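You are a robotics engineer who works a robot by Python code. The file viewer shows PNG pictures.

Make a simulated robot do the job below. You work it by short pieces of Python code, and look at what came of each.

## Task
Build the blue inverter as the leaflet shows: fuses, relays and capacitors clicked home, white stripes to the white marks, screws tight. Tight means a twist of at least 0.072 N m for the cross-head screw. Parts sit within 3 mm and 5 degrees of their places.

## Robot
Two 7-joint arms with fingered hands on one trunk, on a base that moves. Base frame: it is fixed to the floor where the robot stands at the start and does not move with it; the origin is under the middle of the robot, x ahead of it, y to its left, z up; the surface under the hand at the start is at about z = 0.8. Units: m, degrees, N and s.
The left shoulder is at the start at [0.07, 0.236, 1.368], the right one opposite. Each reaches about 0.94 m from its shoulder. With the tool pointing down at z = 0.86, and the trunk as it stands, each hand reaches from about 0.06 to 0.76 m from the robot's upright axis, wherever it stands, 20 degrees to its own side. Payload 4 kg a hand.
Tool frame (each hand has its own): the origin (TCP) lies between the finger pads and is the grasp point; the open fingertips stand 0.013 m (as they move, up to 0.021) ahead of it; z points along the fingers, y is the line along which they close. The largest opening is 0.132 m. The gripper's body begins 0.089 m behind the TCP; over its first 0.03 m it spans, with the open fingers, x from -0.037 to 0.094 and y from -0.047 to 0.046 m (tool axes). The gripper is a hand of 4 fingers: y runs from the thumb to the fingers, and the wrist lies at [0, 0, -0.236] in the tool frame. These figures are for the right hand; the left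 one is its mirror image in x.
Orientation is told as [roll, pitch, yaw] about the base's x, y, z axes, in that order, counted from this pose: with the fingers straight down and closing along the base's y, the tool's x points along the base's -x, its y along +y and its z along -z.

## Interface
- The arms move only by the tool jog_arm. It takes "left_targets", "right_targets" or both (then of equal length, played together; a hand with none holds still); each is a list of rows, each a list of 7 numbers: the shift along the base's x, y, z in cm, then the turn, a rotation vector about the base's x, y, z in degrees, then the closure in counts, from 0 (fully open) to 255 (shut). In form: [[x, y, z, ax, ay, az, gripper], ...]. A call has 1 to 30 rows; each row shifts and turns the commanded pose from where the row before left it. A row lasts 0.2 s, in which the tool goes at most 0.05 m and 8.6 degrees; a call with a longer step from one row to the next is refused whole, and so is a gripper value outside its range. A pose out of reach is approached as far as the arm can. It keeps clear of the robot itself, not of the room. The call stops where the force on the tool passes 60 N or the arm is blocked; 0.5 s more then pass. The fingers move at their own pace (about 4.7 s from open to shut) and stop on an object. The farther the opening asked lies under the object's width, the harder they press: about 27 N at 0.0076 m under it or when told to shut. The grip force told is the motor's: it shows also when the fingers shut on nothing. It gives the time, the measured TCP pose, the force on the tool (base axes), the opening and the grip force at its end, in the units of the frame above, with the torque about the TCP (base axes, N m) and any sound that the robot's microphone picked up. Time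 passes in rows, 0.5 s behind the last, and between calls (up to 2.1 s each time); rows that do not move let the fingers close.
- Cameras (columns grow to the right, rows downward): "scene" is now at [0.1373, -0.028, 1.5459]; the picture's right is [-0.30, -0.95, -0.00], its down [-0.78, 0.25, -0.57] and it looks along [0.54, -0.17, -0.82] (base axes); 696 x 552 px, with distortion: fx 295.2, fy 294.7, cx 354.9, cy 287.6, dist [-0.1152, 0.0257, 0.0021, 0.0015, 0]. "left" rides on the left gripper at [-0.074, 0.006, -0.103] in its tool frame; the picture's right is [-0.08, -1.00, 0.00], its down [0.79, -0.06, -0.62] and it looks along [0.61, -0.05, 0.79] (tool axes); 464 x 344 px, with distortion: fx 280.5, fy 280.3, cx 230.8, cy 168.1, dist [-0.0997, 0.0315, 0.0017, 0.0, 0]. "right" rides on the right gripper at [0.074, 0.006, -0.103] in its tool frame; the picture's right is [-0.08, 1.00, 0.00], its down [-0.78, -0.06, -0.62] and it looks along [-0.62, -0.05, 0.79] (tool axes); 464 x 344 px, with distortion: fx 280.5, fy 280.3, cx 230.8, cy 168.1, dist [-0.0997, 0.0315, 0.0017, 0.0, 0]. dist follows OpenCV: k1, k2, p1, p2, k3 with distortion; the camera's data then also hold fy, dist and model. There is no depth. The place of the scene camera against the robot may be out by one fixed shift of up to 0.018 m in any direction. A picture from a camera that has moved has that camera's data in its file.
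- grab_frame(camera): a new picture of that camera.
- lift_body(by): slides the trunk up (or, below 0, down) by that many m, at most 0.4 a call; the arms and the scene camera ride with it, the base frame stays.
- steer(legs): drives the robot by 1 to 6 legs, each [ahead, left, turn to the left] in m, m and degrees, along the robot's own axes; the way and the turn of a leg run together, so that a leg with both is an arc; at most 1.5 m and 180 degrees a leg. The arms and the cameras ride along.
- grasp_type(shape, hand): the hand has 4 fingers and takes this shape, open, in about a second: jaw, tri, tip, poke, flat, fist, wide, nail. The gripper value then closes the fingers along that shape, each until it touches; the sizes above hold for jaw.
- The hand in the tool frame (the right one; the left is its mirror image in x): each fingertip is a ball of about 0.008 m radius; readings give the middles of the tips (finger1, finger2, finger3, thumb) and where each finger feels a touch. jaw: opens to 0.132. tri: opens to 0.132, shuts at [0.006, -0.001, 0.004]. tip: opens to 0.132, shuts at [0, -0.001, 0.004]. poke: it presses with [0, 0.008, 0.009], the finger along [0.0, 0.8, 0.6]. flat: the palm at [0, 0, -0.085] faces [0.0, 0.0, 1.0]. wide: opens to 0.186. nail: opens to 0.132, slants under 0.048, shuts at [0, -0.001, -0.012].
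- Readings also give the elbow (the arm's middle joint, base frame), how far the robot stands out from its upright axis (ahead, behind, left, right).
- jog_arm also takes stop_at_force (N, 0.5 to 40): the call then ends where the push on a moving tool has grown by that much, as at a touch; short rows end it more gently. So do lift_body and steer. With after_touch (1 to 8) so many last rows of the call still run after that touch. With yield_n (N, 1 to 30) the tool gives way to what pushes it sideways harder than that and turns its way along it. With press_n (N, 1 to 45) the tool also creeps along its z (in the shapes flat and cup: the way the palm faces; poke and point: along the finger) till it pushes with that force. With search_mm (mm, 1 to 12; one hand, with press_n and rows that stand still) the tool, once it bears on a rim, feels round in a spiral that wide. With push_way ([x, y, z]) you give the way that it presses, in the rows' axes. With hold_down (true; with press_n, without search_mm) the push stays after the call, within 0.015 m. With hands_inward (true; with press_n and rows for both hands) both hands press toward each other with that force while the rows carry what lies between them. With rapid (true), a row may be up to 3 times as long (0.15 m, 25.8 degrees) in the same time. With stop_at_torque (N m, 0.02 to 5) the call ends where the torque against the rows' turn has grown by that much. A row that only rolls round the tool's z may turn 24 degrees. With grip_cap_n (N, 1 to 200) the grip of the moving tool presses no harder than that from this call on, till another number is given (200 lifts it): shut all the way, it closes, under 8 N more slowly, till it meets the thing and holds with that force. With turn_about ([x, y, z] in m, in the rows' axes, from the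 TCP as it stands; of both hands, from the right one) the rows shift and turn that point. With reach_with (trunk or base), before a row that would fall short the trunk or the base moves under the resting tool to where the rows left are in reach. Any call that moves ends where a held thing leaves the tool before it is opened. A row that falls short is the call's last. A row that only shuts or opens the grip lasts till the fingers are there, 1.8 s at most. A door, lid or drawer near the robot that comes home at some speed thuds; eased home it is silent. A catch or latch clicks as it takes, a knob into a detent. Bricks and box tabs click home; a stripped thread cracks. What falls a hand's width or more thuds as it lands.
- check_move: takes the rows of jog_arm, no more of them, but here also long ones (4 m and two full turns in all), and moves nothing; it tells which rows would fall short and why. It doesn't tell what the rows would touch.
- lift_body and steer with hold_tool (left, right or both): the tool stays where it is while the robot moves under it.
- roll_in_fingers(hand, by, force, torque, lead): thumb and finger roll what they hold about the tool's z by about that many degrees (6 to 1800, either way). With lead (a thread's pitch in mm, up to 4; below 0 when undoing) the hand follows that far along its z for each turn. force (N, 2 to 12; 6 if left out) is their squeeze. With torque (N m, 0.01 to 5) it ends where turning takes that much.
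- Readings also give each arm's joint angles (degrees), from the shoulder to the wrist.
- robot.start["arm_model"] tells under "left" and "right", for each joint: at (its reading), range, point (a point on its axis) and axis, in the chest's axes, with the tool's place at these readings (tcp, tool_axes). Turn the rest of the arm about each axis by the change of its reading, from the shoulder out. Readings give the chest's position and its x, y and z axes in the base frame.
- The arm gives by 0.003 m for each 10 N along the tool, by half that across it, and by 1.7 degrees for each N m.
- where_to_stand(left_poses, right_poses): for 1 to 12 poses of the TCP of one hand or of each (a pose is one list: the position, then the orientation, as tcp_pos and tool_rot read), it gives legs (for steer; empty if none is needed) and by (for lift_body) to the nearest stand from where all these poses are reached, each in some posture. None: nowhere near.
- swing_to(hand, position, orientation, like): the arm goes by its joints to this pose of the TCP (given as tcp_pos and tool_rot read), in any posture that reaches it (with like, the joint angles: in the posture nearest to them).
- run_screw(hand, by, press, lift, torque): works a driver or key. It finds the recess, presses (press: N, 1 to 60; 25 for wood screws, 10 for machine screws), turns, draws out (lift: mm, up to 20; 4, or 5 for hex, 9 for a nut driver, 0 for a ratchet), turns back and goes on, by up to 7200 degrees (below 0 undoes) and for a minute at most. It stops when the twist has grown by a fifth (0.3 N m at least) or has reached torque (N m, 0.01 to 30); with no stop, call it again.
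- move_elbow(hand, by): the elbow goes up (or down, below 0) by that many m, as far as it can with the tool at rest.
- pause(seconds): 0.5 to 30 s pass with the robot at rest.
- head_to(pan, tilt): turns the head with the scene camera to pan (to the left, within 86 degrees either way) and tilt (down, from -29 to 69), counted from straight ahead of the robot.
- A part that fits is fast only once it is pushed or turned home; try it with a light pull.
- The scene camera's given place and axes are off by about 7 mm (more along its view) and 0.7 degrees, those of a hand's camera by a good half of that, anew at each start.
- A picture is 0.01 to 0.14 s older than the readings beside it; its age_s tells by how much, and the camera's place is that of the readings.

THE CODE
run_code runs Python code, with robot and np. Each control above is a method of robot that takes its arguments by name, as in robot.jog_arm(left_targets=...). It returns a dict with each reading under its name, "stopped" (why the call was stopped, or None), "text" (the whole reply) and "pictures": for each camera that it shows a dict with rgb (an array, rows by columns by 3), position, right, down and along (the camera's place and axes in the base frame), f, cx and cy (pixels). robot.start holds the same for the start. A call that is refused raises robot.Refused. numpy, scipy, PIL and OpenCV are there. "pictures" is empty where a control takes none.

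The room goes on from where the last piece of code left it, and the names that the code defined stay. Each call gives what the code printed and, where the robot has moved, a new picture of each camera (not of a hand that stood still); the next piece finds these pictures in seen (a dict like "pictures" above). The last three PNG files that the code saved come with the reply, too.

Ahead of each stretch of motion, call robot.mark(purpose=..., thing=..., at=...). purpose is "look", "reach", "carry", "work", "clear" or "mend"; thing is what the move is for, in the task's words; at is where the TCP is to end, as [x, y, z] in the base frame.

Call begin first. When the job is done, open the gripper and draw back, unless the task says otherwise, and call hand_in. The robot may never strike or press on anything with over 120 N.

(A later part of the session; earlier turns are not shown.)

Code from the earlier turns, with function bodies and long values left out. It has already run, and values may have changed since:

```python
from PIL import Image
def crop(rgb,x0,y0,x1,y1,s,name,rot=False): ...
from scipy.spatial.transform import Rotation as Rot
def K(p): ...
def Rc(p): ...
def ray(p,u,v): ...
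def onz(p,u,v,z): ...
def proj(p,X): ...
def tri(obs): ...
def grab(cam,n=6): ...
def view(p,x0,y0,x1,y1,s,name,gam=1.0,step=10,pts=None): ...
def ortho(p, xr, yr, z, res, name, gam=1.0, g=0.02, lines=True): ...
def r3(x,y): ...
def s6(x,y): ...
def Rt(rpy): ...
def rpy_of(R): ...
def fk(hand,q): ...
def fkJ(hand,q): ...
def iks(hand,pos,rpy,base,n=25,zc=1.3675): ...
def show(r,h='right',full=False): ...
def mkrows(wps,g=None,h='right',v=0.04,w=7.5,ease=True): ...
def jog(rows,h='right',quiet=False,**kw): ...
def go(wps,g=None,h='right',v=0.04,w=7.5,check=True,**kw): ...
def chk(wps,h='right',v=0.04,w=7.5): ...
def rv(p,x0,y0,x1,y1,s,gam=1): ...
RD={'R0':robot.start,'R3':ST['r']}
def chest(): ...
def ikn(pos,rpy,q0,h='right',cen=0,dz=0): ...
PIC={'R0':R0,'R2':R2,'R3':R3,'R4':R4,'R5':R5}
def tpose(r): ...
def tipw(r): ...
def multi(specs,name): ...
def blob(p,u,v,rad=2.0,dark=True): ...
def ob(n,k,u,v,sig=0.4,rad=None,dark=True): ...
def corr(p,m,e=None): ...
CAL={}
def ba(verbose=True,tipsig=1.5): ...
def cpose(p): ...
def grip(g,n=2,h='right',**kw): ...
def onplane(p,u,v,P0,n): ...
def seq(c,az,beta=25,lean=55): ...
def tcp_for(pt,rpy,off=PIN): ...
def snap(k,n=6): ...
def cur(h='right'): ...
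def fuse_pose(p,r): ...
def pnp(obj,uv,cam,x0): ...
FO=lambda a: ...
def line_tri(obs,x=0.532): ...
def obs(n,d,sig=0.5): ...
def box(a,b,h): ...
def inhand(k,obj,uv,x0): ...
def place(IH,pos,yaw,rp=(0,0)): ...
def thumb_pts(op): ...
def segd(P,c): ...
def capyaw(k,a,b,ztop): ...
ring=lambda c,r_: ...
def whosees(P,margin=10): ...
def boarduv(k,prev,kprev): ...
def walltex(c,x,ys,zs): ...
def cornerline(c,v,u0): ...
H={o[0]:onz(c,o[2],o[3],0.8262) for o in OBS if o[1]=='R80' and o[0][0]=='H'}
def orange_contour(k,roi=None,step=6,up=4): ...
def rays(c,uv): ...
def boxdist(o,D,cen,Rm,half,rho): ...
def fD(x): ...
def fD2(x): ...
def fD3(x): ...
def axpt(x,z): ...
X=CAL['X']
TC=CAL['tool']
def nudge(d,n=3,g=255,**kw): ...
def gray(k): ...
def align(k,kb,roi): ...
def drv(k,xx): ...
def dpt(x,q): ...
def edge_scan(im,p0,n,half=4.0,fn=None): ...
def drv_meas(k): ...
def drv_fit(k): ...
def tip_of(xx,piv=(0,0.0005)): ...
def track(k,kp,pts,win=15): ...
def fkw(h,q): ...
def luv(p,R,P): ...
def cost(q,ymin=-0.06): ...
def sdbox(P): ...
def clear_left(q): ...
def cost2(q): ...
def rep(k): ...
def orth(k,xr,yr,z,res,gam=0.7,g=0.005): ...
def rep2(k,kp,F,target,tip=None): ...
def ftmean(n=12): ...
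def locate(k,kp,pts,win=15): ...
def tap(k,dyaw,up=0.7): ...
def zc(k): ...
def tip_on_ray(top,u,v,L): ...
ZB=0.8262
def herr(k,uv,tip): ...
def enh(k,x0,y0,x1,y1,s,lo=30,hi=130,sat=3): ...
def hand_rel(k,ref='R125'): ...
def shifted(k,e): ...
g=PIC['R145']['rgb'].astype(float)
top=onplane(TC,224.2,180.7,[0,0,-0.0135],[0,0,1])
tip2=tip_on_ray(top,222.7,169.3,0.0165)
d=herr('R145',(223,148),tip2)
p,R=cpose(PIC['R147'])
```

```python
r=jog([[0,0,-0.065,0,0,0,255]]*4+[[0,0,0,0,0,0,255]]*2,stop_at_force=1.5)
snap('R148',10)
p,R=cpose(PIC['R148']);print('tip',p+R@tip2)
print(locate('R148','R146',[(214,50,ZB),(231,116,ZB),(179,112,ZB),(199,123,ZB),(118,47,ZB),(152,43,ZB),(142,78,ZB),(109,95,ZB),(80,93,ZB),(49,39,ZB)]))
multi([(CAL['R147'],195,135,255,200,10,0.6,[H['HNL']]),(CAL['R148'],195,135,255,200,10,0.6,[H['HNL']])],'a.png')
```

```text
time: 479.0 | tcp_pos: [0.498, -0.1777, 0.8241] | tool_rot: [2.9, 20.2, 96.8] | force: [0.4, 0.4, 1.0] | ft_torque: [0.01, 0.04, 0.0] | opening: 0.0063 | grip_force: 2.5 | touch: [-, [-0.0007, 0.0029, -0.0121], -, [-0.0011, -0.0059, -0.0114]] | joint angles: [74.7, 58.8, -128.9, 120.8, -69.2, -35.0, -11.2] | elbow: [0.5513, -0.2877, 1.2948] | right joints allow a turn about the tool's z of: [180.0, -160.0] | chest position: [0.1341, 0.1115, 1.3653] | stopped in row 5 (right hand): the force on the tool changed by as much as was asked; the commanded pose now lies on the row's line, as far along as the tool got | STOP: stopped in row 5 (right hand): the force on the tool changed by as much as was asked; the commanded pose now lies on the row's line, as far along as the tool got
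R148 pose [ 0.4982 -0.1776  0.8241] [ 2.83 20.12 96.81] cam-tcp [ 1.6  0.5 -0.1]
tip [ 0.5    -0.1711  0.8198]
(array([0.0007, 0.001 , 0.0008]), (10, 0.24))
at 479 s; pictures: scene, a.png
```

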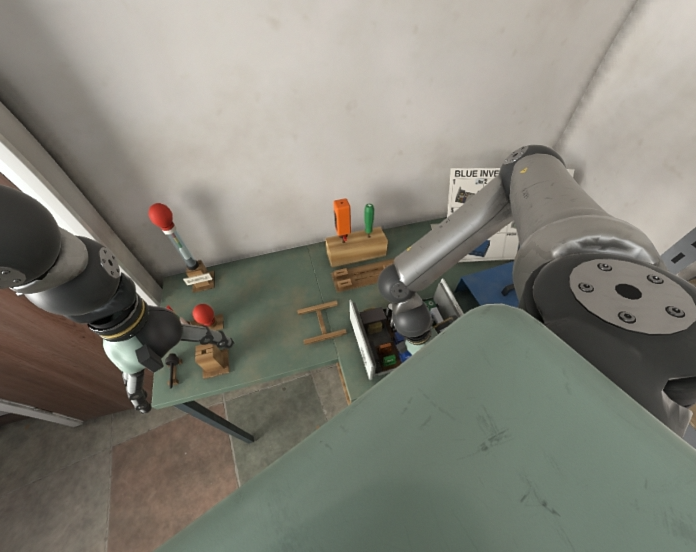

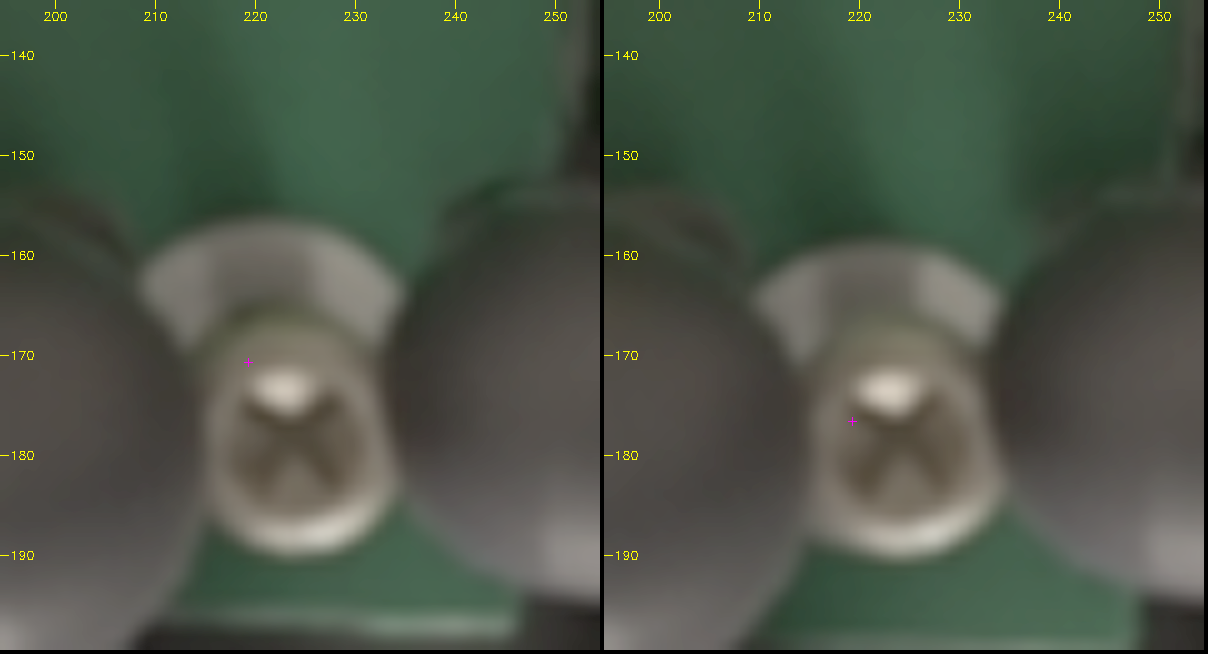

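```python
robot.mark(purpose='clear',thing='screw',at=[0.498,-0.177,0.90])
grip(228,1,quiet=True)
p,R=cur()
go([(p+[0,0,0.075],None)],v=0.025)
snap('R149',10)
multi([(CAL['R149'],0,0,464,344,2,0.7),(CAL['R149'],195,110,255,175,8,0.6,[H['HNL'],H['HNL']+[0,0,0.0093]])],'a.png')
multi([(CAL[k],195,130,255,200,6,0.6) for k in ('R134','R135','R136','R137','R138','R139','R140','R141')],'b.png')
for k in ('R134','R135','R136','R137','R138','R139','R140','R141'): print(k,RD[k]['time'],RD[k]['right_tcp_pos'],RD[k]['right_tool_rot'],RD[k]['right_opening'],RD[k]['right_grip_force'])
```

```text
time: 481.5 | tcp_pos: [0.4991, -0.1769, 0.9008] | tool_rot: [2.9, 20.0, 96.8] | force: [0.5, -0.5, -0.2] | ft_torque: [-0.04, 0.02, -0.06] | opening: 0.0133 | grip_force: 0.0 | joint angles: [83.8, 64.8, -125.7, 132.6, -81.9, -29.7, -4.3] | elbow: [0.5403, -0.3158, 1.3289] | right joints allow a turn about the tool's z of: [170.0, -170.0] | chest position: [0.134, 0.1115, 1.3653] | STOP: None
R149 pose [ 0.4992 -0.1769  0.9005] [ 2.89 19.96 96.86] cam-tcp [ 0.5 -0.3 -1.8]
R134 458.5 [0.786, -0.32, 0.8105] [0.7, 0.3, 48.2] 0.0177 0.1
R135 459.5 [0.7874, -0.3218, 0.8087] [0.6, 0.3, 48.2] 0.0179 0.0
R136 461.8 [0.7874, -0.3202, 0.8081] [0.7, 0.2, 48.2] 0.0028 5.2
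R137 463.0 [0.7869, -0.3211, 0.8309] [0.7, 0.2, 48.2] 0.0002 4.6
R138 464.6 [0.7811, -0.325, 0.8113] [0.7, 0.2, 48.2] 0.0156 0.1
R139 465.6 [0.7783, -0.3279, 0.8092] [0.7, 0.2, 48.2] 0.016 0.1
R140 466.9 [0.7786, -0.328, 0.8089] [0.7, 0.3, 48.2] 0.0065 2.5
R141 468.2 [0.7839, -0.3223, 0.8118] [0.7, 0.2, 48.2] 0.0065 1.3
at 482 s; pictures: scene, right, a.png, b.png
```

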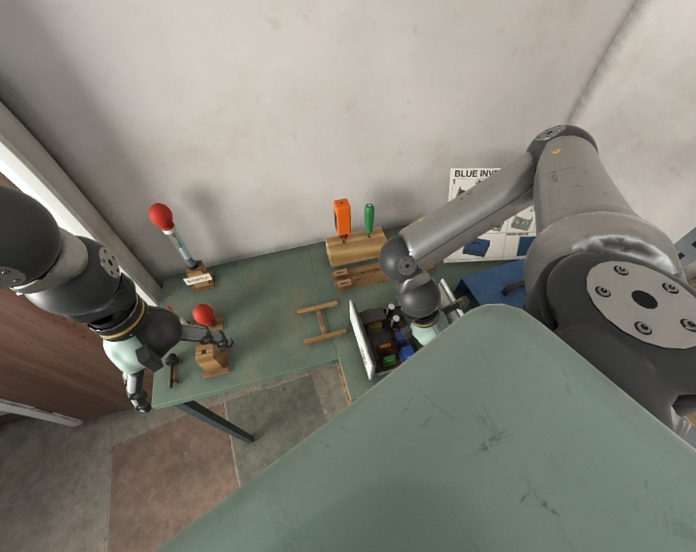

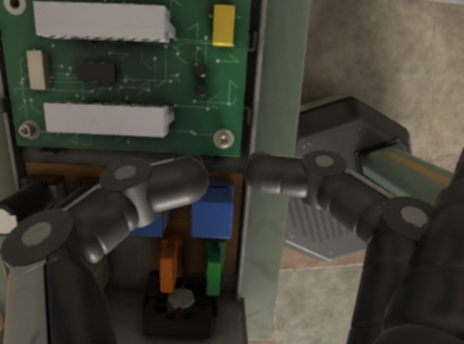

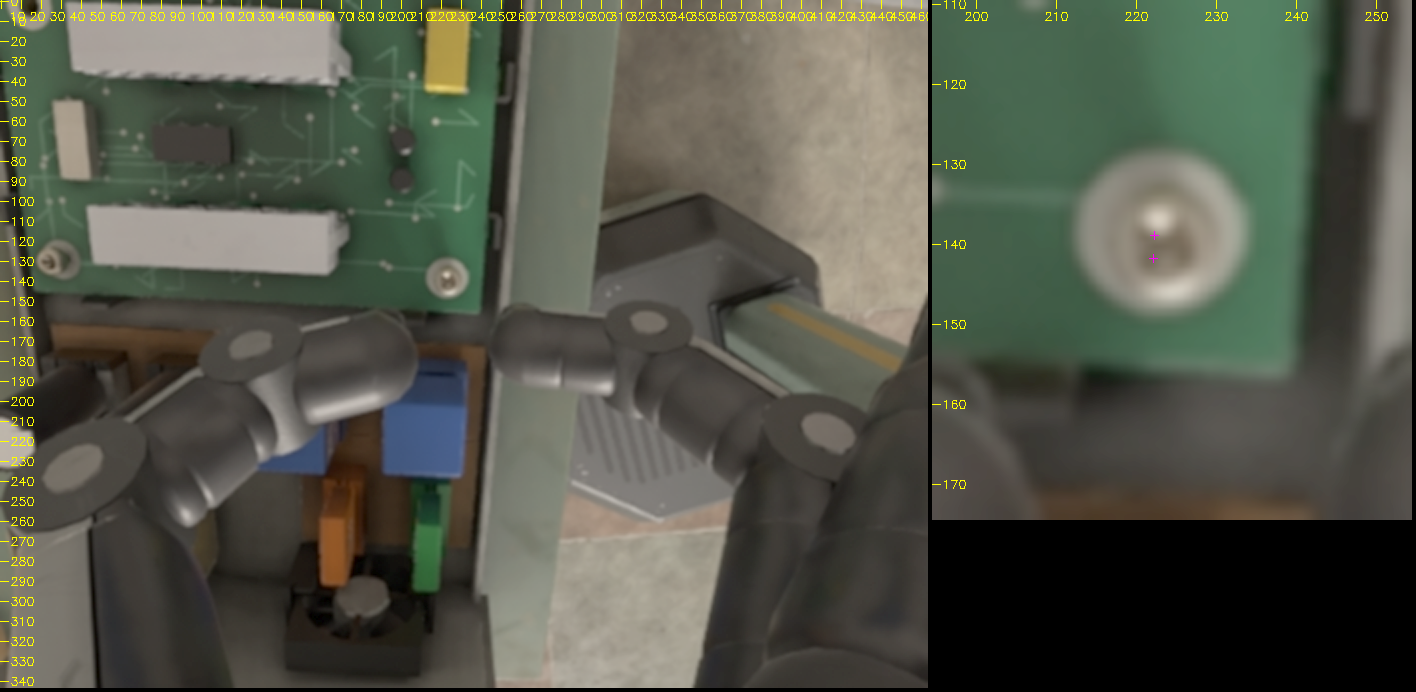

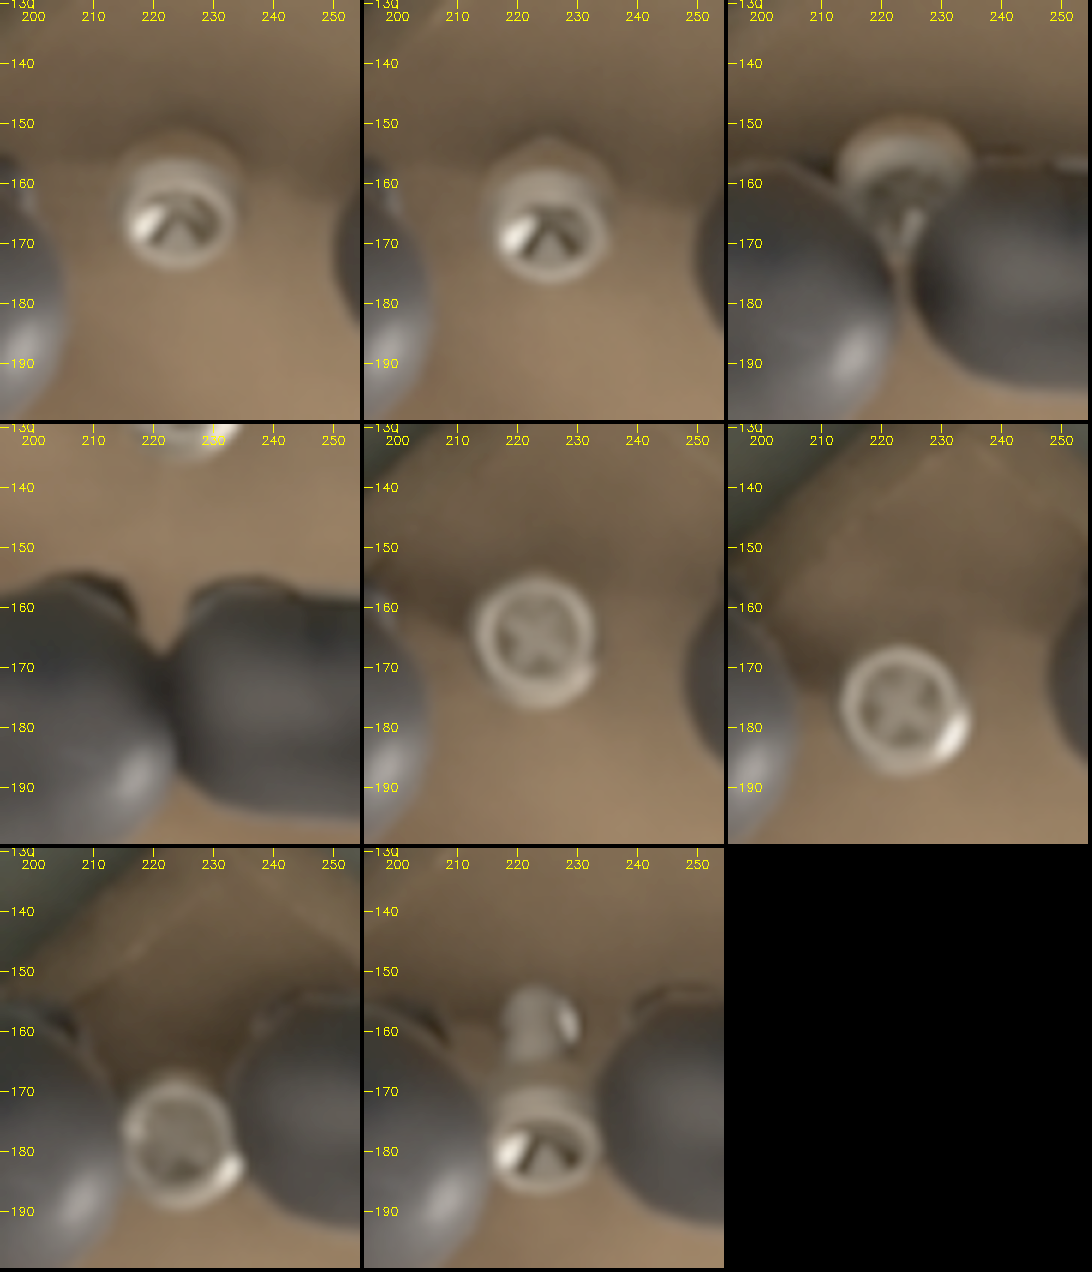

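```python
for k in RD:
    if k[0]=='R' and RD[k].get('right_opening',1)<0.02: print(k,RD[k].get('right_shape'),RD[k]['right_opening'],end=' | ')
print();print(RD['R146']['text'])
print(whosees(H['HFR']))
```

```text
R8 tip 0.0158 | R9 tip 0.0 | R10 tip 0.0 | R11 tip 0.0 | R12 tip 0.0 | R28 tip 0.0047 | R29 tip 0.0047 | R30 tip 0.0047 | R31 tip 0.0047 | R32 tip 0.0054 | R33 tip 0.0062 | R34 tip 0.0185 | R35 tip 0.0185 | R36 tip 0.0052 | R37 tip 0.0031 | R38 tip 0.0031 | R39 tip 0.0048 | R43 tri 0.0116 | R44 tri 0.0109 | R45 tri 0.0109 | R46 tri 0.0108 | R47 tri 0.0115 | R48 tri 0.0115 | R51 tri 0.0138 | R52 tri 0.0126 | R53 tri 0.0131 | R54 tri 0.0131 | R55 tri 0.0135 | R75 jaw 0.0127 | R76 jaw 0.0125 | R77 jaw 0.0126 | R78 jaw 0.0126 | R79 jaw 0.0128 | R120 nail 0.0187 | R121 nail 0.0187 | R122 nail 0.0172 | R123 nail 0.0053 | R124 nail 0.0027 | R125 nail 0.0027 | R126 nail 0.0008 | R127 nail 0.0008 | R128 nail 0.0011 | R129 nail 0.0008 | R130 nail 0.0008 | R131 nail 0.0154 | R132 nail 0.0178 | R133 nail 0.0178 | R134 nail 0.0177 | R135 nail 0.0179 | R136 nail 0.0028 | R137 nail 0.0002 | R138 nail 0.0156 | R139 nail 0.016 | R140 nail 0.0065 | R141 nail 0.0065 | R142 nail 0.0065 | R143 nail 0.0065 | R144 nail 0.0065 | R145 nail 0.0063 | R146 nail 0.0063 | R147 nail 0.0063 | R148 nail 0.0063 | R149 nail 0.0133 | 
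time: 475.8
left_tcp_pos: [0.4905, 0.3103, 1.1108]
left_tool_rot: [0.0, 0.1, 20.1]
left_force: [0.4, -0.8, 0.5]
left_ft_torque: [0.0, 0.02, 0.01]
left_opening: 0.1322
left_grip_force: 0.0
left_shape: jaw
left_fingertips: [[-0.0226, 0.0739, 0.0046], [0.0001, 0.0739, 0.005], [0.023, 0.0738, 0.0043], [0.0002, -0.0764, 0.0039]]
left_joint angles: [124.6, 19.2, -117.0, 124.3, -60.0, 19.0, -77.6]
left_elbow: [0.3556, 0.5383, 1.5473]
right_tcp_pos: [0.4996, -0.1763, 0.834]
right_tool_rot: [2.9, 20.2, 96.8]
right_force: [-1.1, 0.2, -0.5]
right_ft_torque: [0.0, -0.03, 0.01]
right_opening: 0.0063
right_grip_force: 1.8
right_shape: nail
right_fingertips: [[0.0226, 0.0957, -0.0053], [0.0002, 0.0104, -0.0111], [-0.0223, 0.0948, -0.0068], [-0.0002, -0.0149, -0.0132]]
right_touch: [-, [-0.0016, 0.0033, -0.0116], -, [-0.0016, -0.0068, -0.0121]]
right_joint angles: [76.0, 59.4, -128.8, 122.2, -70.7, -34.5, -10.3]
right_elbow: [0.5496, -0.2905, 1.2963]
right joints allow a turn about the tool's z of: [180.0, -160.0]
trunk travel left (down, up): [-0.844, 0.096]
robot x, y, heading: [0.1326, 0.1121, 20.1]
stands out: [0.506, 0.288, 0.396, 0.605]
chest position: [0.1341, 0.1113, 1.3655]
chest axes: [[0.9393, 0.343, -0.0028], [-0.343, 0.9393, 0.0013], [0.0031, -0.0002, 1.0]]
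head pan, tilt: [-38.0, 54.0]
[('R0', 319, 153, 0.51), ('S0', 375, 274, 0.91), ('S3', 430, 303, 0.89), ('S8', 430, 303, 0.89), ('S16', 430, 303, 0.89), ('S21', 429, 303, 0.89), ('S30', 430, 304, 0.89), ('S44', 430, 303, 0.89), ('S45', 430, 304, 0.89), ('S52', 430, 304, 0.89), ('R64', 381, 317, 0.29), ('R66', 382, 309, 0.29), ('S67', 430, 304, 0.89), ('R72', 409, 36, 0.28), ('S72', 430, 304, 0.89), ('S77', 430, 303, 0.89), ('S79', 430, 303, 0.89), ('R80', 314, 40, 0.25), ('S80', 430, 303, 0.89), ('S81', 430, 304, 0.89), ('S85', 430, 303, 0.89), ('S86', 430, 303, 0.89), ('S88', 430, 303, 0.89), ('S89', 430, 303, 0.89), ('S91', 430, 303, 0.89), ('S93', 430, 303, 0.89), ('S95', 430, 303, 0.89), ('S98', 430, 303, 0.89), ('S99', 430, 303, 0.89), ('S100', 430, 303, 0.89), ('S102', 430, 303, 0.89), ('S103', 430, 303, 0.89), ('S105', 430, 303, 0.89), ('S106', 430, 303, 0.89), ('S107', 430, 303, 0.89), ('S109', 430, 303, 0.89), ('S110', 430, 303, 0.89), ('S111', 430, 303, 0.89), ('S112', 430, 303, 0.89), ('S113', 430, 303, 0.89), ('S114', 430, 303, 0.89), ('S115', 430, 303, 0.89), ('S116', 430, 303, 0.89), ('S119', 430, 303, 0.89), ('S124', 430, 303, 0.89), ('R125', 273, 243, 0.19), ('R126', 272, 258, 0.18), ('R127', 270, 265, 0.18), ('R128', 271, 265, 0.18), ('R129', 272, 261, 0.18), ('R130', 271, 268, 0.18), ('R131', 270, 270, 0.18), ('R132', 258, 209, 0.21), ('S142', 430, 303, 0.89), ('S144', 430, 303, 0.89), ('S145', 430, 302, 0.89)]
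at 482 s; pictures: none, as the robot has not moved
```

```python
view(CAL['R29'],0,0,464,344,1.5,'/tmp/1.png',gam=0.6,step=50);view(CAL['R143'],0,0,464,344,1.5,'/tmp/2.png',gam=0.6,step=50);view(CAL['R125'],0,0,464,344,1.5,'/tmp/3.png',gam=0.6,step=50);view(CAL['R80'],0,0,464,344,1.5,'/tmp/4.png',gam=0.6,step=50)
I=[np.array(Image.open('/tmp/%d.png'%i)) for i in (1,2,3,4)]
Image.fromarray(np.vstack([np.hstack(I[:2]),np.hstack(I[2:])])).save('a.png')
for k in ('R8','R29','R34','R125','R122','R123'): print(k,RD[k]['right_fingertips'],RD[k]['right_opening'],RD[k]['right_tool_rot'],RD[k]['right_tcp_pos'],RD[k].get('right_touch'))
```

```text
R8 [[0.0238, 0.0981, -0.0097], [-0.0002, 0.012, 0.0052], [-0.0231, 0.0981, -0.0078], [0.0007, -0.0181, 0.0024]] 0.0158 [0.2, -0.2, 81.7] [0.6592, 0.0371, 0.9749] None
R29 [[0.0231, 0.0776, 0.0031], [0.0006, 0.0099, 0.0047], [-0.0233, 0.0795, 0.0028], [-0.0002, -0.0095, 0.0027]] 0.0047 [0.2, 0.1, 89.2] [0.786, -0.0366, 0.8748] [None, [0.0, 0.0055, 0.0039], None, [-0.0005, -0.0039, 0.0036]]
R34 [[0.0226, 0.1011, -0.0112], [0.0, 0.0173, 0.0039], [-0.023, 0.1007, -0.0093], [-0.0003, -0.0191, 0.0038]] 0.0185 [-11.6, 0.1, 89.2] [0.8273, -0.0385, 0.86] None
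R125 [[0.0229, 0.0897, -0.0019], [0.0005, 0.0069, -0.0113], [-0.023, 0.0825, 0.0014], [0.0006, -0.012, -0.0129]] 0.0027 [-12.2, 1.7, -105.2] [0.6356, -0.1738, 0.8472] [None, [-0.0008, 0.0016, -0.0055], None, [0.0001, -0.0056, -0.0036]]
R122 [[0.0231, 0.0947, -0.0057], [0.0002, 0.0163, -0.0108], [-0.0231, 0.1028, -0.0129], [0.0, -0.0183, -0.0134]] 0.0172 [0.8, -0.2, -90.2] [0.7867, -0.279, 0.8079] [None, None, None, [-0.0001, -0.0178, -0.0033]]
R123 [[0.0234, 0.0873, -0.0009], [0.0006, 0.0089, -0.0106], [-0.0228, 0.0889, -0.0018], [0.0004, -0.0134, -0.0128]] 0.0053 [0.9, -0.2, -90.2] [0.7877, -0.2771, 0.8082] [None, [0.0005, 0.0042, -0.01], None, [0.0003, -0.0062, -0.0087]]
at 482 s; pictures: 3.png, 4.png, a.png
```

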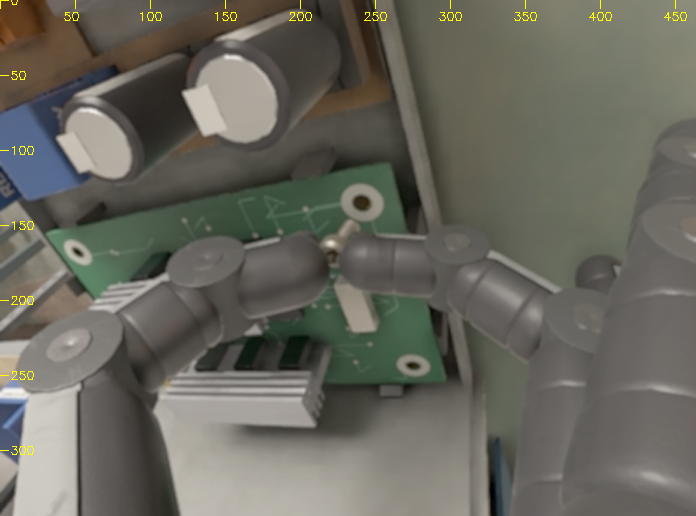

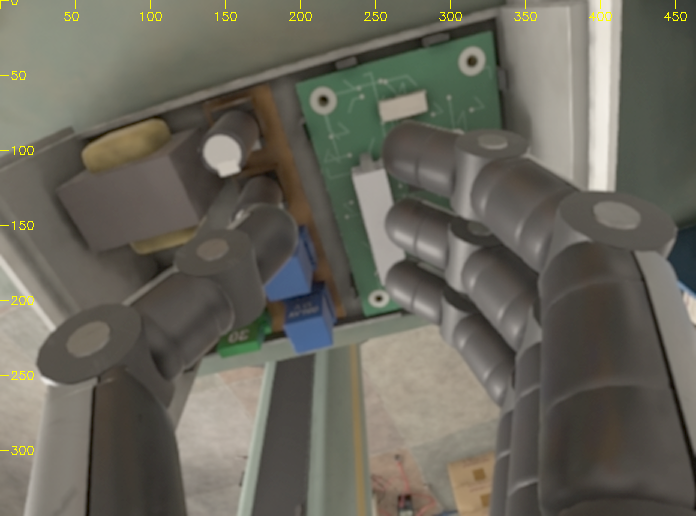

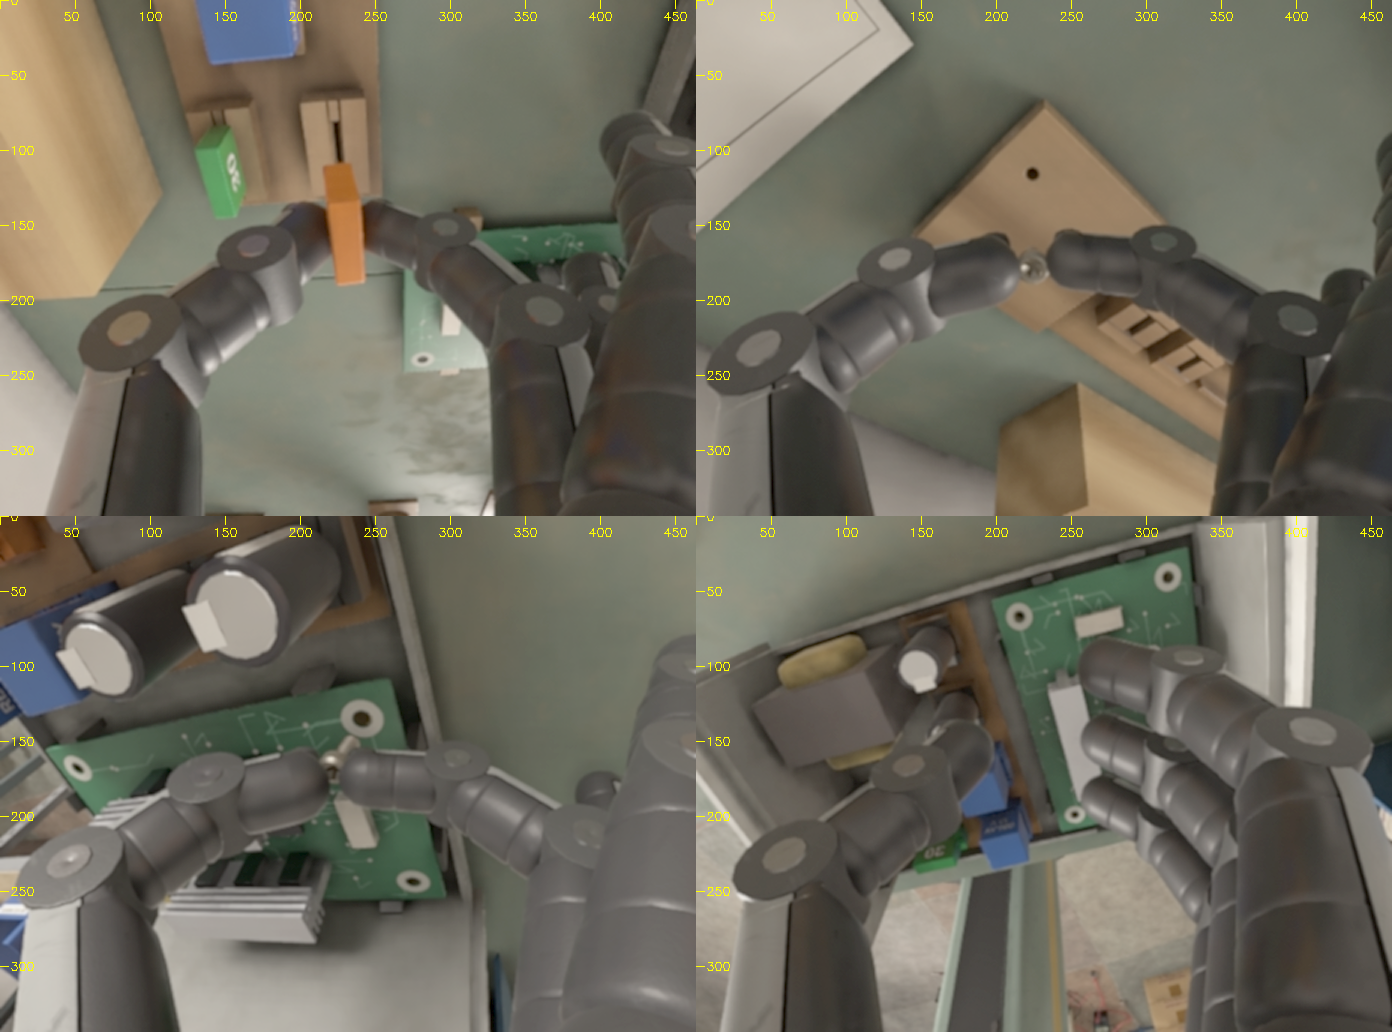

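```python
def J(u,v,x): 
    q=onplane(TC,u,v,[x,0,0],[1,0,0]);return np.array([0,q[1],q[2]])
print('tip ',J(169,163,0.0095),J(85,218,0.0115),J(297,151,0.008),J(362,207,0.0095))
print('nail',J(132,172,0.0095),J(41,232,0.0115),J(311,160,0.008),J(401,212,0.0095))
SH={'tip':dict(th=[(0,-0.0135,0.003),J(169,163,0.0095)+[0,-0.003,0],J(85,218,0.0115)+[0,-0.002,0],(0,-0.033,-0.098)],ix=[(0,0.0105,0.005),J(297,151,0.008),J(362,207,0.0095),(0,0.035,-0.092)],idle=[(0.035,-0.092),(0.072,-0.047),(0.085,-0.018),(0.088,0.0)],head=np.array([0,-0.0015,0.005])),
    'nail':dict(th=[(0,-0.0145,-0.013),J(132,172,0.0095),J(41,232,0.0115),(0,-0.033,-0.098)],ix=[(0,0.0105,-0.011),J(311,160,0.008),J(401,212,0.0095),(0,0.035,-0.092)],idle=[(0.035,-0.092),(0.072,-0.047),(0.085,-0.018),(0.088,0.0)],head=np.array([0,-0.0015,-0.0104]))}
Rcase=Rot.from_euler('z',-1.8,degrees=True).as_matrix();O=np.array([0.6342,-0.2551,0])
BX={'wall':([-0.16,-0.033,0.80],[0.034,-0.019,0.903]),'sink':([-0.103,0.0058,0.80],[-0.034,0.022,0.860]),'bench':([-1,-1,0.7],[1,1,0.801]),'caps':([-0.05,0.118,0.8],[0.01,0.142,0.871]),'lip':([0.028,-0.02,0.8],[0.034,0.25,0.822]),'board':([-0.145,-0.011,0.8],[0.011,0.092,0.8262])}
def sdb(P,b):
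    q=(P-O)@Rcase;lo,hi=map(np.array,b);d=np.maximum(lo-q,q-hi);return np.linalg.norm(np.maximum(d,0),axis=1)+np.minimum(d.max(1),0)
def chain(ps,rs):
    ps=np.array(ps,float);P=[];r=[]
    for i in range(len(ps)-1):
        for t in np.linspace(0,1,12): P.append(ps[i]*(1-t)+ps[i+1]*t);r.append(rs[i]*(1-t)+rs[i+1]*t)
    return np.array(P),np.array(r)
def clear(shape,rpy,ztop=0.8262+0.0105,head=None,op=0.0):
    s=SH[shape];R=Rt(rpy);p=np.array([0.6338,-0.2554,ztop])-R@(s['head'] if head is None else head);out={}
    th=np.array(s['th'],float);th[:3,1]-=op*np.array([1,.85,.6])
    parts={'th':chain(th,[.009,.0105,.0125,.013]),'ix':chain(s['ix'],[.008,.009,.0105,.011])}
    for sg in(1,-1): parts['id%d'%sg]=chain([(sg*0.023,a,b) for a,b in s['idle']],[.011,.0105,.009,.008])
    g=np.array([(x,y,-0.089) for x in np.linspace(-0.04,0.094,12) for y in np.linspace(-.046,.046,6)]);parts['body']=(g,np.zeros(len(g)))
    for n,(P,r) in parts.items():
        for b in BX: out[n+'-'+b]=(sdb(p+P@R.T,BX[b])-r).min()*1000
    return out
for sh in('tip','nail'):
  for roll in (0,-4,-8,-12):
    res=[]
    for pit in (-16,-12,-8,-4,0,4):
        for yaw in range(-96,-72,1):
            o=clear(sh,(roll,pit,yaw),op=0.002);res.append((min(o.values()),pit,yaw,{k:round(v,1) for k,v in o.items() if v<7}))
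    res.sort(key=lambda t:-t[0]);print(sh,roll,res[0][1:]);print('     p0',[r[1:] for r in res if r[1]==0][0]);print('     p-8',[r[1:] for r in res if r[1]==-8][0])
```

```text
tip  [ 0.     -0.0209 -0.0141] [ 0.     -0.0416 -0.0421] [ 0.      0.0276 -0.0095] [ 0.      0.0404 -0.0418]
nail [ 0.     -0.0341 -0.0182] [ 0.     -0.0535 -0.047 ] [ 0.      0.0315 -0.0157] [ 0.      0.0507 -0.0448]
tip 0 (-8, -76, {'th-wall': np.float64(0.7), 'th-sink': np.float64(0.8), 'th-board': np.float64(3.5), 'ix-board': np.float64(2.5)})
     p0 (0, -84, {'th-wall': np.float64(0.3), 'th-sink': np.float64(0.5), 'th-board': np.float64(3.5), 'ix-board': np.float64(2.5)})
     p-8 (-8, -76, {'th-wall': np.float64(0.7), 'th-sink': np.float64(0.8), 'th-board': np.float64(3.5), 'ix-board': np.float64(2.5)})
tip -4 (-8, -76, {'th-wall': np.float64(2.0), 'th-sink': np.float64(1.6), 'th-board': np.float64(4.4), 'ix-board': np.float64(1.7)})
     p0 (0, -85, {'th-wall': np.float64(1.5), 'th-sink': np.float64(1.5), 'th-board': np.float64(4.5), 'ix-board': np.float64(1.7)})
     p-8 (-8, -76, {'th-wall': np.float64(2.0), 'th-sink': np.float64(1.6), 'th-board': np.float64(4.4), 'ix-board': np.float64(1.7)})
tip -8 (-12, -76, {'th-wall': np.float64(6.8), 'th-sink': np.float64(1.1), 'th-board': np.float64(5.3), 'ix-board': np.float64(0.9)})
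     p0 (0, -92, {'th-wall': np.float64(6.2), 'th-sink': np.float64(1.4), 'th-board': np.float64(5.4), 'ix-board': np.float64(0.8)})
     p-8 (-8, -83, {'th-sink': np.float64(1.0), 'th-board': np.float64(5.4), 'ix-board': np.float64(0.9)})
tip -12 (-16, -88, {'th-sink': np.float64(1.3), 'th-board': np.float64(6.2), 'ix-board': np.float64(0.1)})
     p0 (0, -92, {'th-wall': np.float64(6.2), 'th-sink': np.float64(3.6), 'th-board': np.float64(6.4), 'ix-board': np.float64(0.0)})
     p-8 (-8, -90, {'th-sink': np.float64(2.3), 'th-board': np.float64(6.3), 'ix-board': np.float64(0.0)})
nail 0 (-12, -78, {'th-wall': np.float64(0.9), 'th-sink': np.float64(0.3), 'th-board': np.float64(4.0), 'ix-board': np.float64(3.1)})
     p0 (0, -85, {'th-wall': np.float64(-0.1), 'th-sink': np.float64(-0.3), 'th-board': np.float64(4.1), 'ix-board': np.float64(3.1), 'id-1-wall': np.float64(2.4)})
     p-8 (-8, -80, {'th-wall': np.float64(0.3), 'th-sink': np.float64(0.5), 'th-board': np.float64(4.1), 'ix-board': np.float64(3.1)})
nail -4 (-16, -74, {'th-wall': np.float64(0.5), 'th-sink': np.float64(0.9), 'th-board': np.float64(5.0), 'ix-board': np.float64(2.3), 'id1-bench': np.float64(5.4)})
     p0 (0, -85, {'th-wall': np.float64(0.2), 'th-sink': np.float64(-0.4), 'th-board': np.float64(5.1), 'ix-board': np.float64(2.3), 'id-1-wall': np.float64(4.6)})
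     p-8 (-8, -79, {'th-wall': np.float64(0.4), 'th-sink': np.float64(0.6), 'th-board': np.float64(5.1), 'ix-board': np.float64(2.3)})
nail -8 (-8, -78, {'th-wall': np.float64(0.7), 'th-sink': np.float64(0.8), 'th-board': np.float64(6.1), 'ix-lip': np.float64(6.2), 'ix-board': np.float64(1.4), 'id1-bench': np.float64(2.0)})
     p0 (0, -84, {'th-wall': np.float64(-0.3), 'th-sink': np.float64(0.1), 'th-board': np.float64(6.2), 'ix-lip': np.float64(6.2), 'ix-board': np.float64(1.4), 'id1-bench': np.float64(4.9), 'id-1-bench': np.float64(4.9)})
     p-8 (-8, -78, {'th-wall': np.float64(0.7), 'th-sink': np.float64(0.8), 'th-board': np.float64(6.1), 'ix-lip': np.float64(6.2), 'ix-board': np.float64(1.4), 'id1-bench': np.float64(2.0)})
nail -12 (0, -85, {'th-wall': np.float64(0.9), 'th-sink': np.float64(-0.7), 'ix-lip': np.float64(4.0), 'ix-board': np.float64(0.6), 'id1-bench': np.float64(-1.1), 'id-1-bench': np.float64(-1.1)})
     p0 (0, -85, {'th-wall': np.float64(0.9), 'th-sink': np.float64(-0.7), 'ix-lip': np.float64(4.0), 'ix-board': np.float64(0.6), 'id1-bench': np.float64(-1.1), 'id-1-bench': np.float64(-1.1)})
     p-8 (-8, -85, {'th-wall': np.float64(6.4), 'th-sink': np.float64(-4.0), 'ix-lip': np.float64(4.0), 'ix-board': np.float64(0.6), 'id1-bench': np.float64(-4.0), 'id-1-bench': np.float64(2.4)})
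at 482 s; pictures: none, as the robot has not moved
```

```python
HEAD=np.array([0.0004,-0.0014,-0.0104]);print(X['sc1'],X['sc2'],X['sc3'],onz(CAL['R142'],202.5,236.5,0.8185))
S3=np.array([0.826,-0.301,0.8185]);rp=(0.8,-3,-88)
tg=tcp_for(S3,rp,off=HEAD);print(tg)
robot.mark(purpose='reach',thing='screw',at=[float(v) for v in tg.round(3)])
go([((0.53,-0.19,0.95),(2,14,70)),((0.72,-0.265,0.945),(1,0,-55)),(tg+[-0.008,0.002,0.06],rp),(tg+[0,0,0.012],rp)],g=222,v=0.035,w=8)
snap('R150',10);snap('S150')
multi([(CAL['R150'],0,0,464,344,2,0.7,[S3]),(CAL['R150'],195,125,255,200,8,0.6,[S3])],'a.png')
```

```text
[ 0.7864 -0.2773  0.8169] [ 0.7861 -0.324   0.8155] [ 0.826  -0.301   0.8175] [ 0.825  -0.301   0.8185]
[ 0.8276 -0.3019  0.8082]
time: 487.5 | tcp_pos: [0.8277, -0.3015, 0.8173] | tool_rot: [0.4, -2.7, -88.1] | force: [0.4, -0.3, 0.4] | ft_torque: [0.01, 0.01, 0.0] | opening: 0.0165 | grip_force: 0.1 | joint angles: [71.1, 51.9, -114.3, 40.5, -53.8, 17.3, 105.8] | elbow: [0.5694, -0.2558, 1.2762] | right joints allow a turn about the tool's z of: [100.0, -300.0] | chest position: [0.137, 0.1108, 1.364] | STOP: None
R150 pose [ 0.8278 -0.3014  0.8175] [  0.43  -2.67 -88.03] cam-tcp [0.9 0.5 1.2]
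at 488 s; pictures: scene, right, a.png
```

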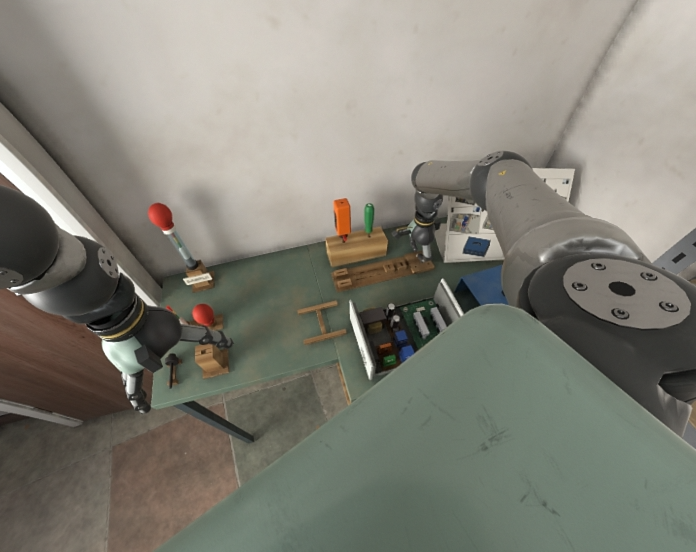

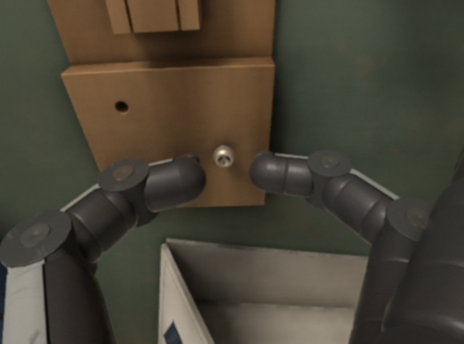

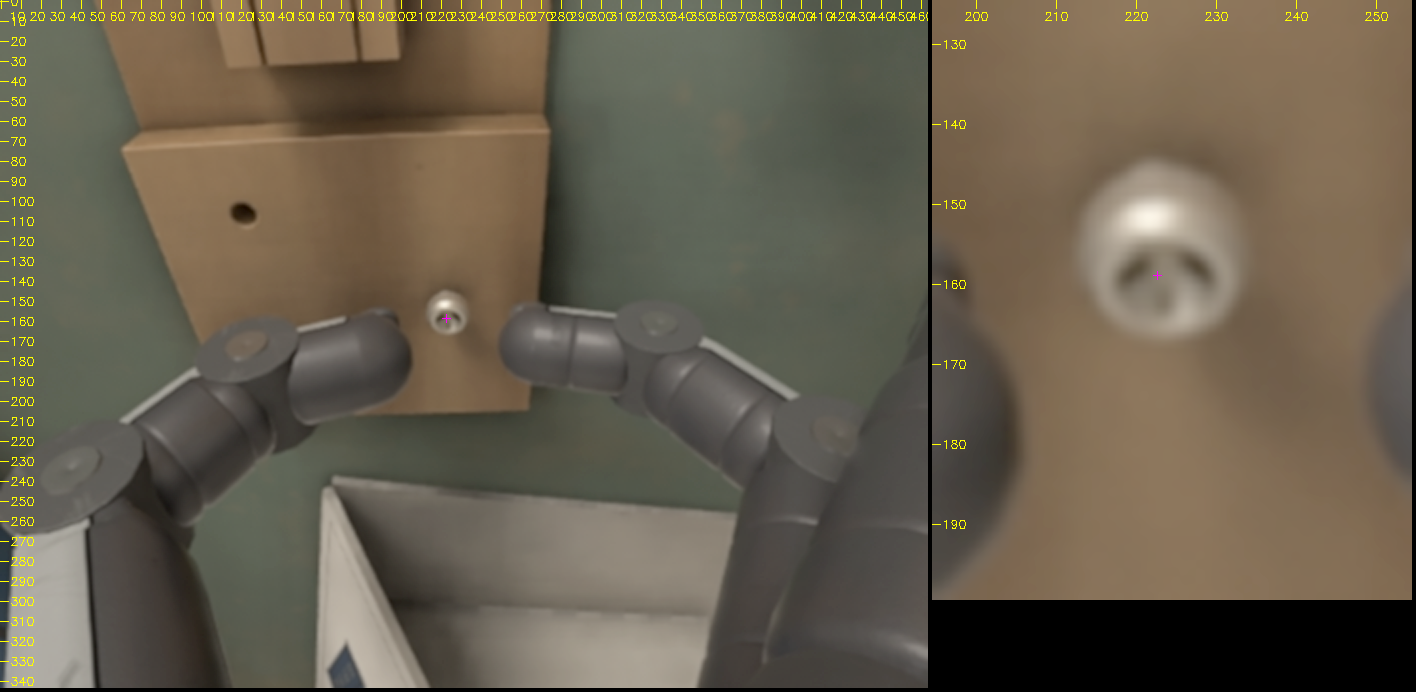

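```python
HEAD=np.array([0.0,-0.0012,-0.0104])
p,R=cpose(PIC['R150']);q=onz(CAL['R150'],223.7,159.8,0.8185);d=q-(p+R@HEAD);print(d*1000)
r=jog([[d[0]*50,d[1]*50,-0.3,0,0,0,222],[d[0]*50,d[1]*50,-0.3,0,0,0,222]]+[[0,0,-0.08,0,0,0,222]]*5,stop_at_force=2)
snap('R151',10)
print(proj(TC,[HEAD]))
multi([(CAL['R151'],195,135,255,200,10,0.6),(CAL['R122'],195,135,255,200,10,0.6)],'a.png')
```

```text
[-0.1684 -0.5359 -9.3569]
time: 489.3 | tcp_pos: [0.8267, -0.3016, 0.8093] | tool_rot: [0.5, -2.6, -88.0] | force: [0.2, 0.2, 1.4] | ft_torque: [0.0, 0.01, 0.03] | opening: 0.0167 | grip_force: 0.1 | touch: [-, -, -, [0.0032, -0.0152, -0.003]] | joint angles: [69.6, 50.6, -114.4, 37.9, -52.9, 18.5, 105.6] | elbow: [0.5727, -0.2469, 1.2679] | right joints allow a turn about the tool's z of: [100.0, -300.0] | chest position: [0.1368, 0.1109, 1.364] | STOP: None
R151 pose [ 0.827  -0.3017  0.8092] [  0.47  -2.6  -88.01] cam-tcp [ 2.1 -0.9 -0.6]
[[223.9317 173.36  ]]
at 489 s; pictures: scene, right, a.png
```

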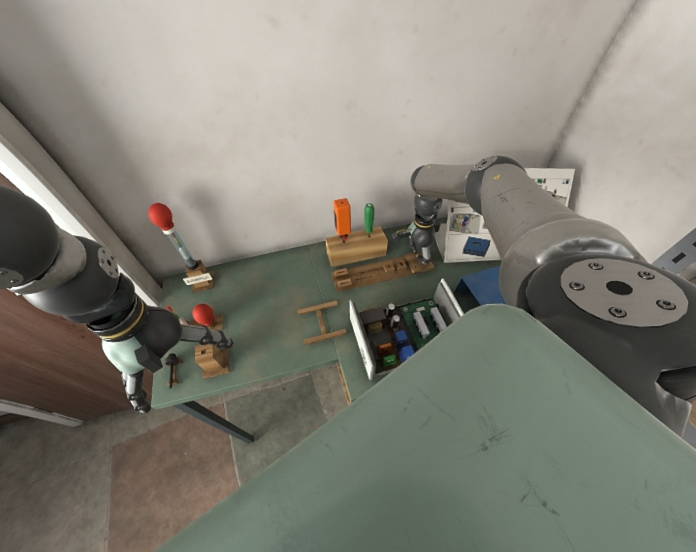

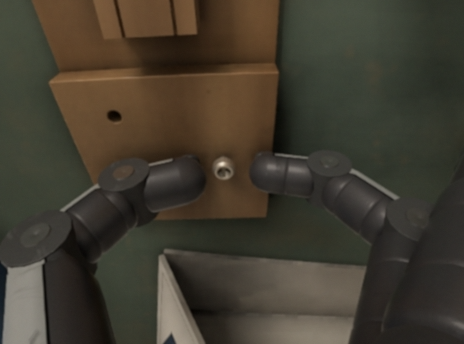

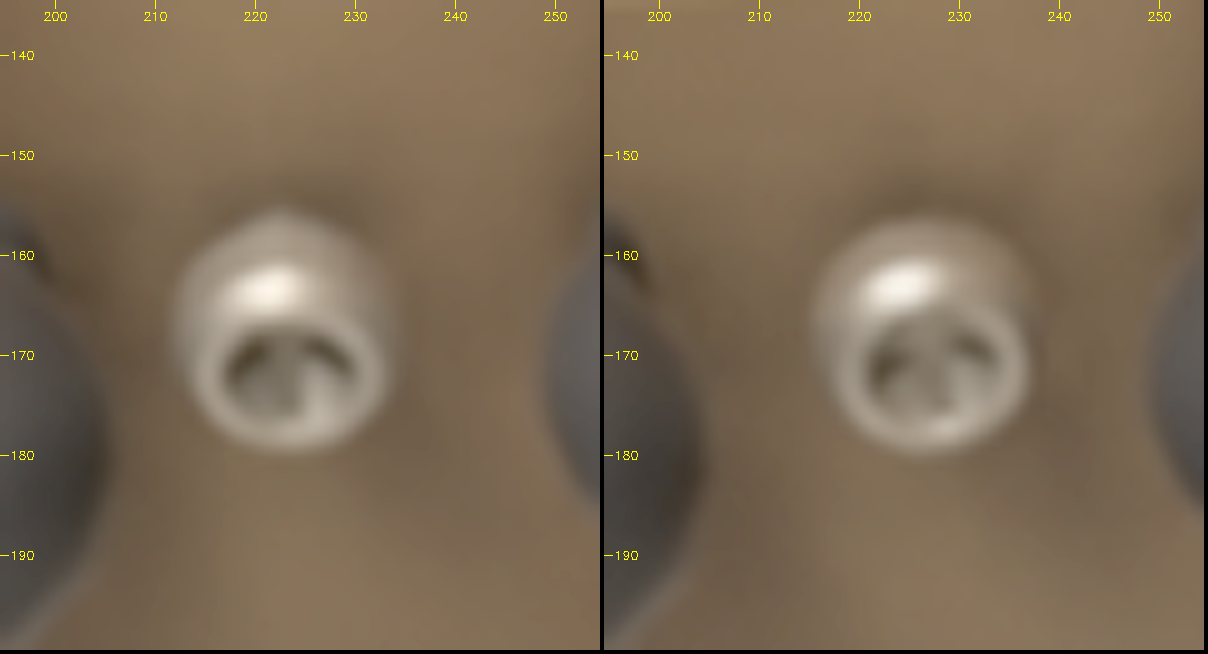

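```python
grip(255,2,grip_cap_n=2)
snap('R152',10)
multi([(CAL['R152'],195,135,255,200,10,0.6),(CAL['R123'],195,135,255,200,10,0.6)],'a.png')
```

```text
time: 490.8 | tcp_pos: [0.8268, -0.3016, 0.8091] | tool_rot: [0.5, -2.6, -87.9] | force: [0.3, 0.1, 0.1] | mean force: [-0.02, 0.08, 0.6] | ft_torque: [0.0, 0.01, -0.04] | opening: 0.0056 | grip_force: 1.7 | touch: [-, [0.0006, 0.0025, -0.0096], -, [0.0, -0.0053, -0.0102]] | joint angles: [69.6, 50.6, -114.4, 37.9, -52.9, 18.5, 105.6] | elbow: [0.5727, -0.2469, 1.2679] | right joints allow a turn about the tool's z of: [100.0, -300.0] | chest position: [0.1368, 0.1109, 1.364] | STOP: None
R152 pose [ 0.8271 -0.3017  0.809 ] [  0.47  -2.61 -87.95] cam-tcp [ 2.1 -1.  -0.4]
at 491 s; pictures: scene, right, a.png
```

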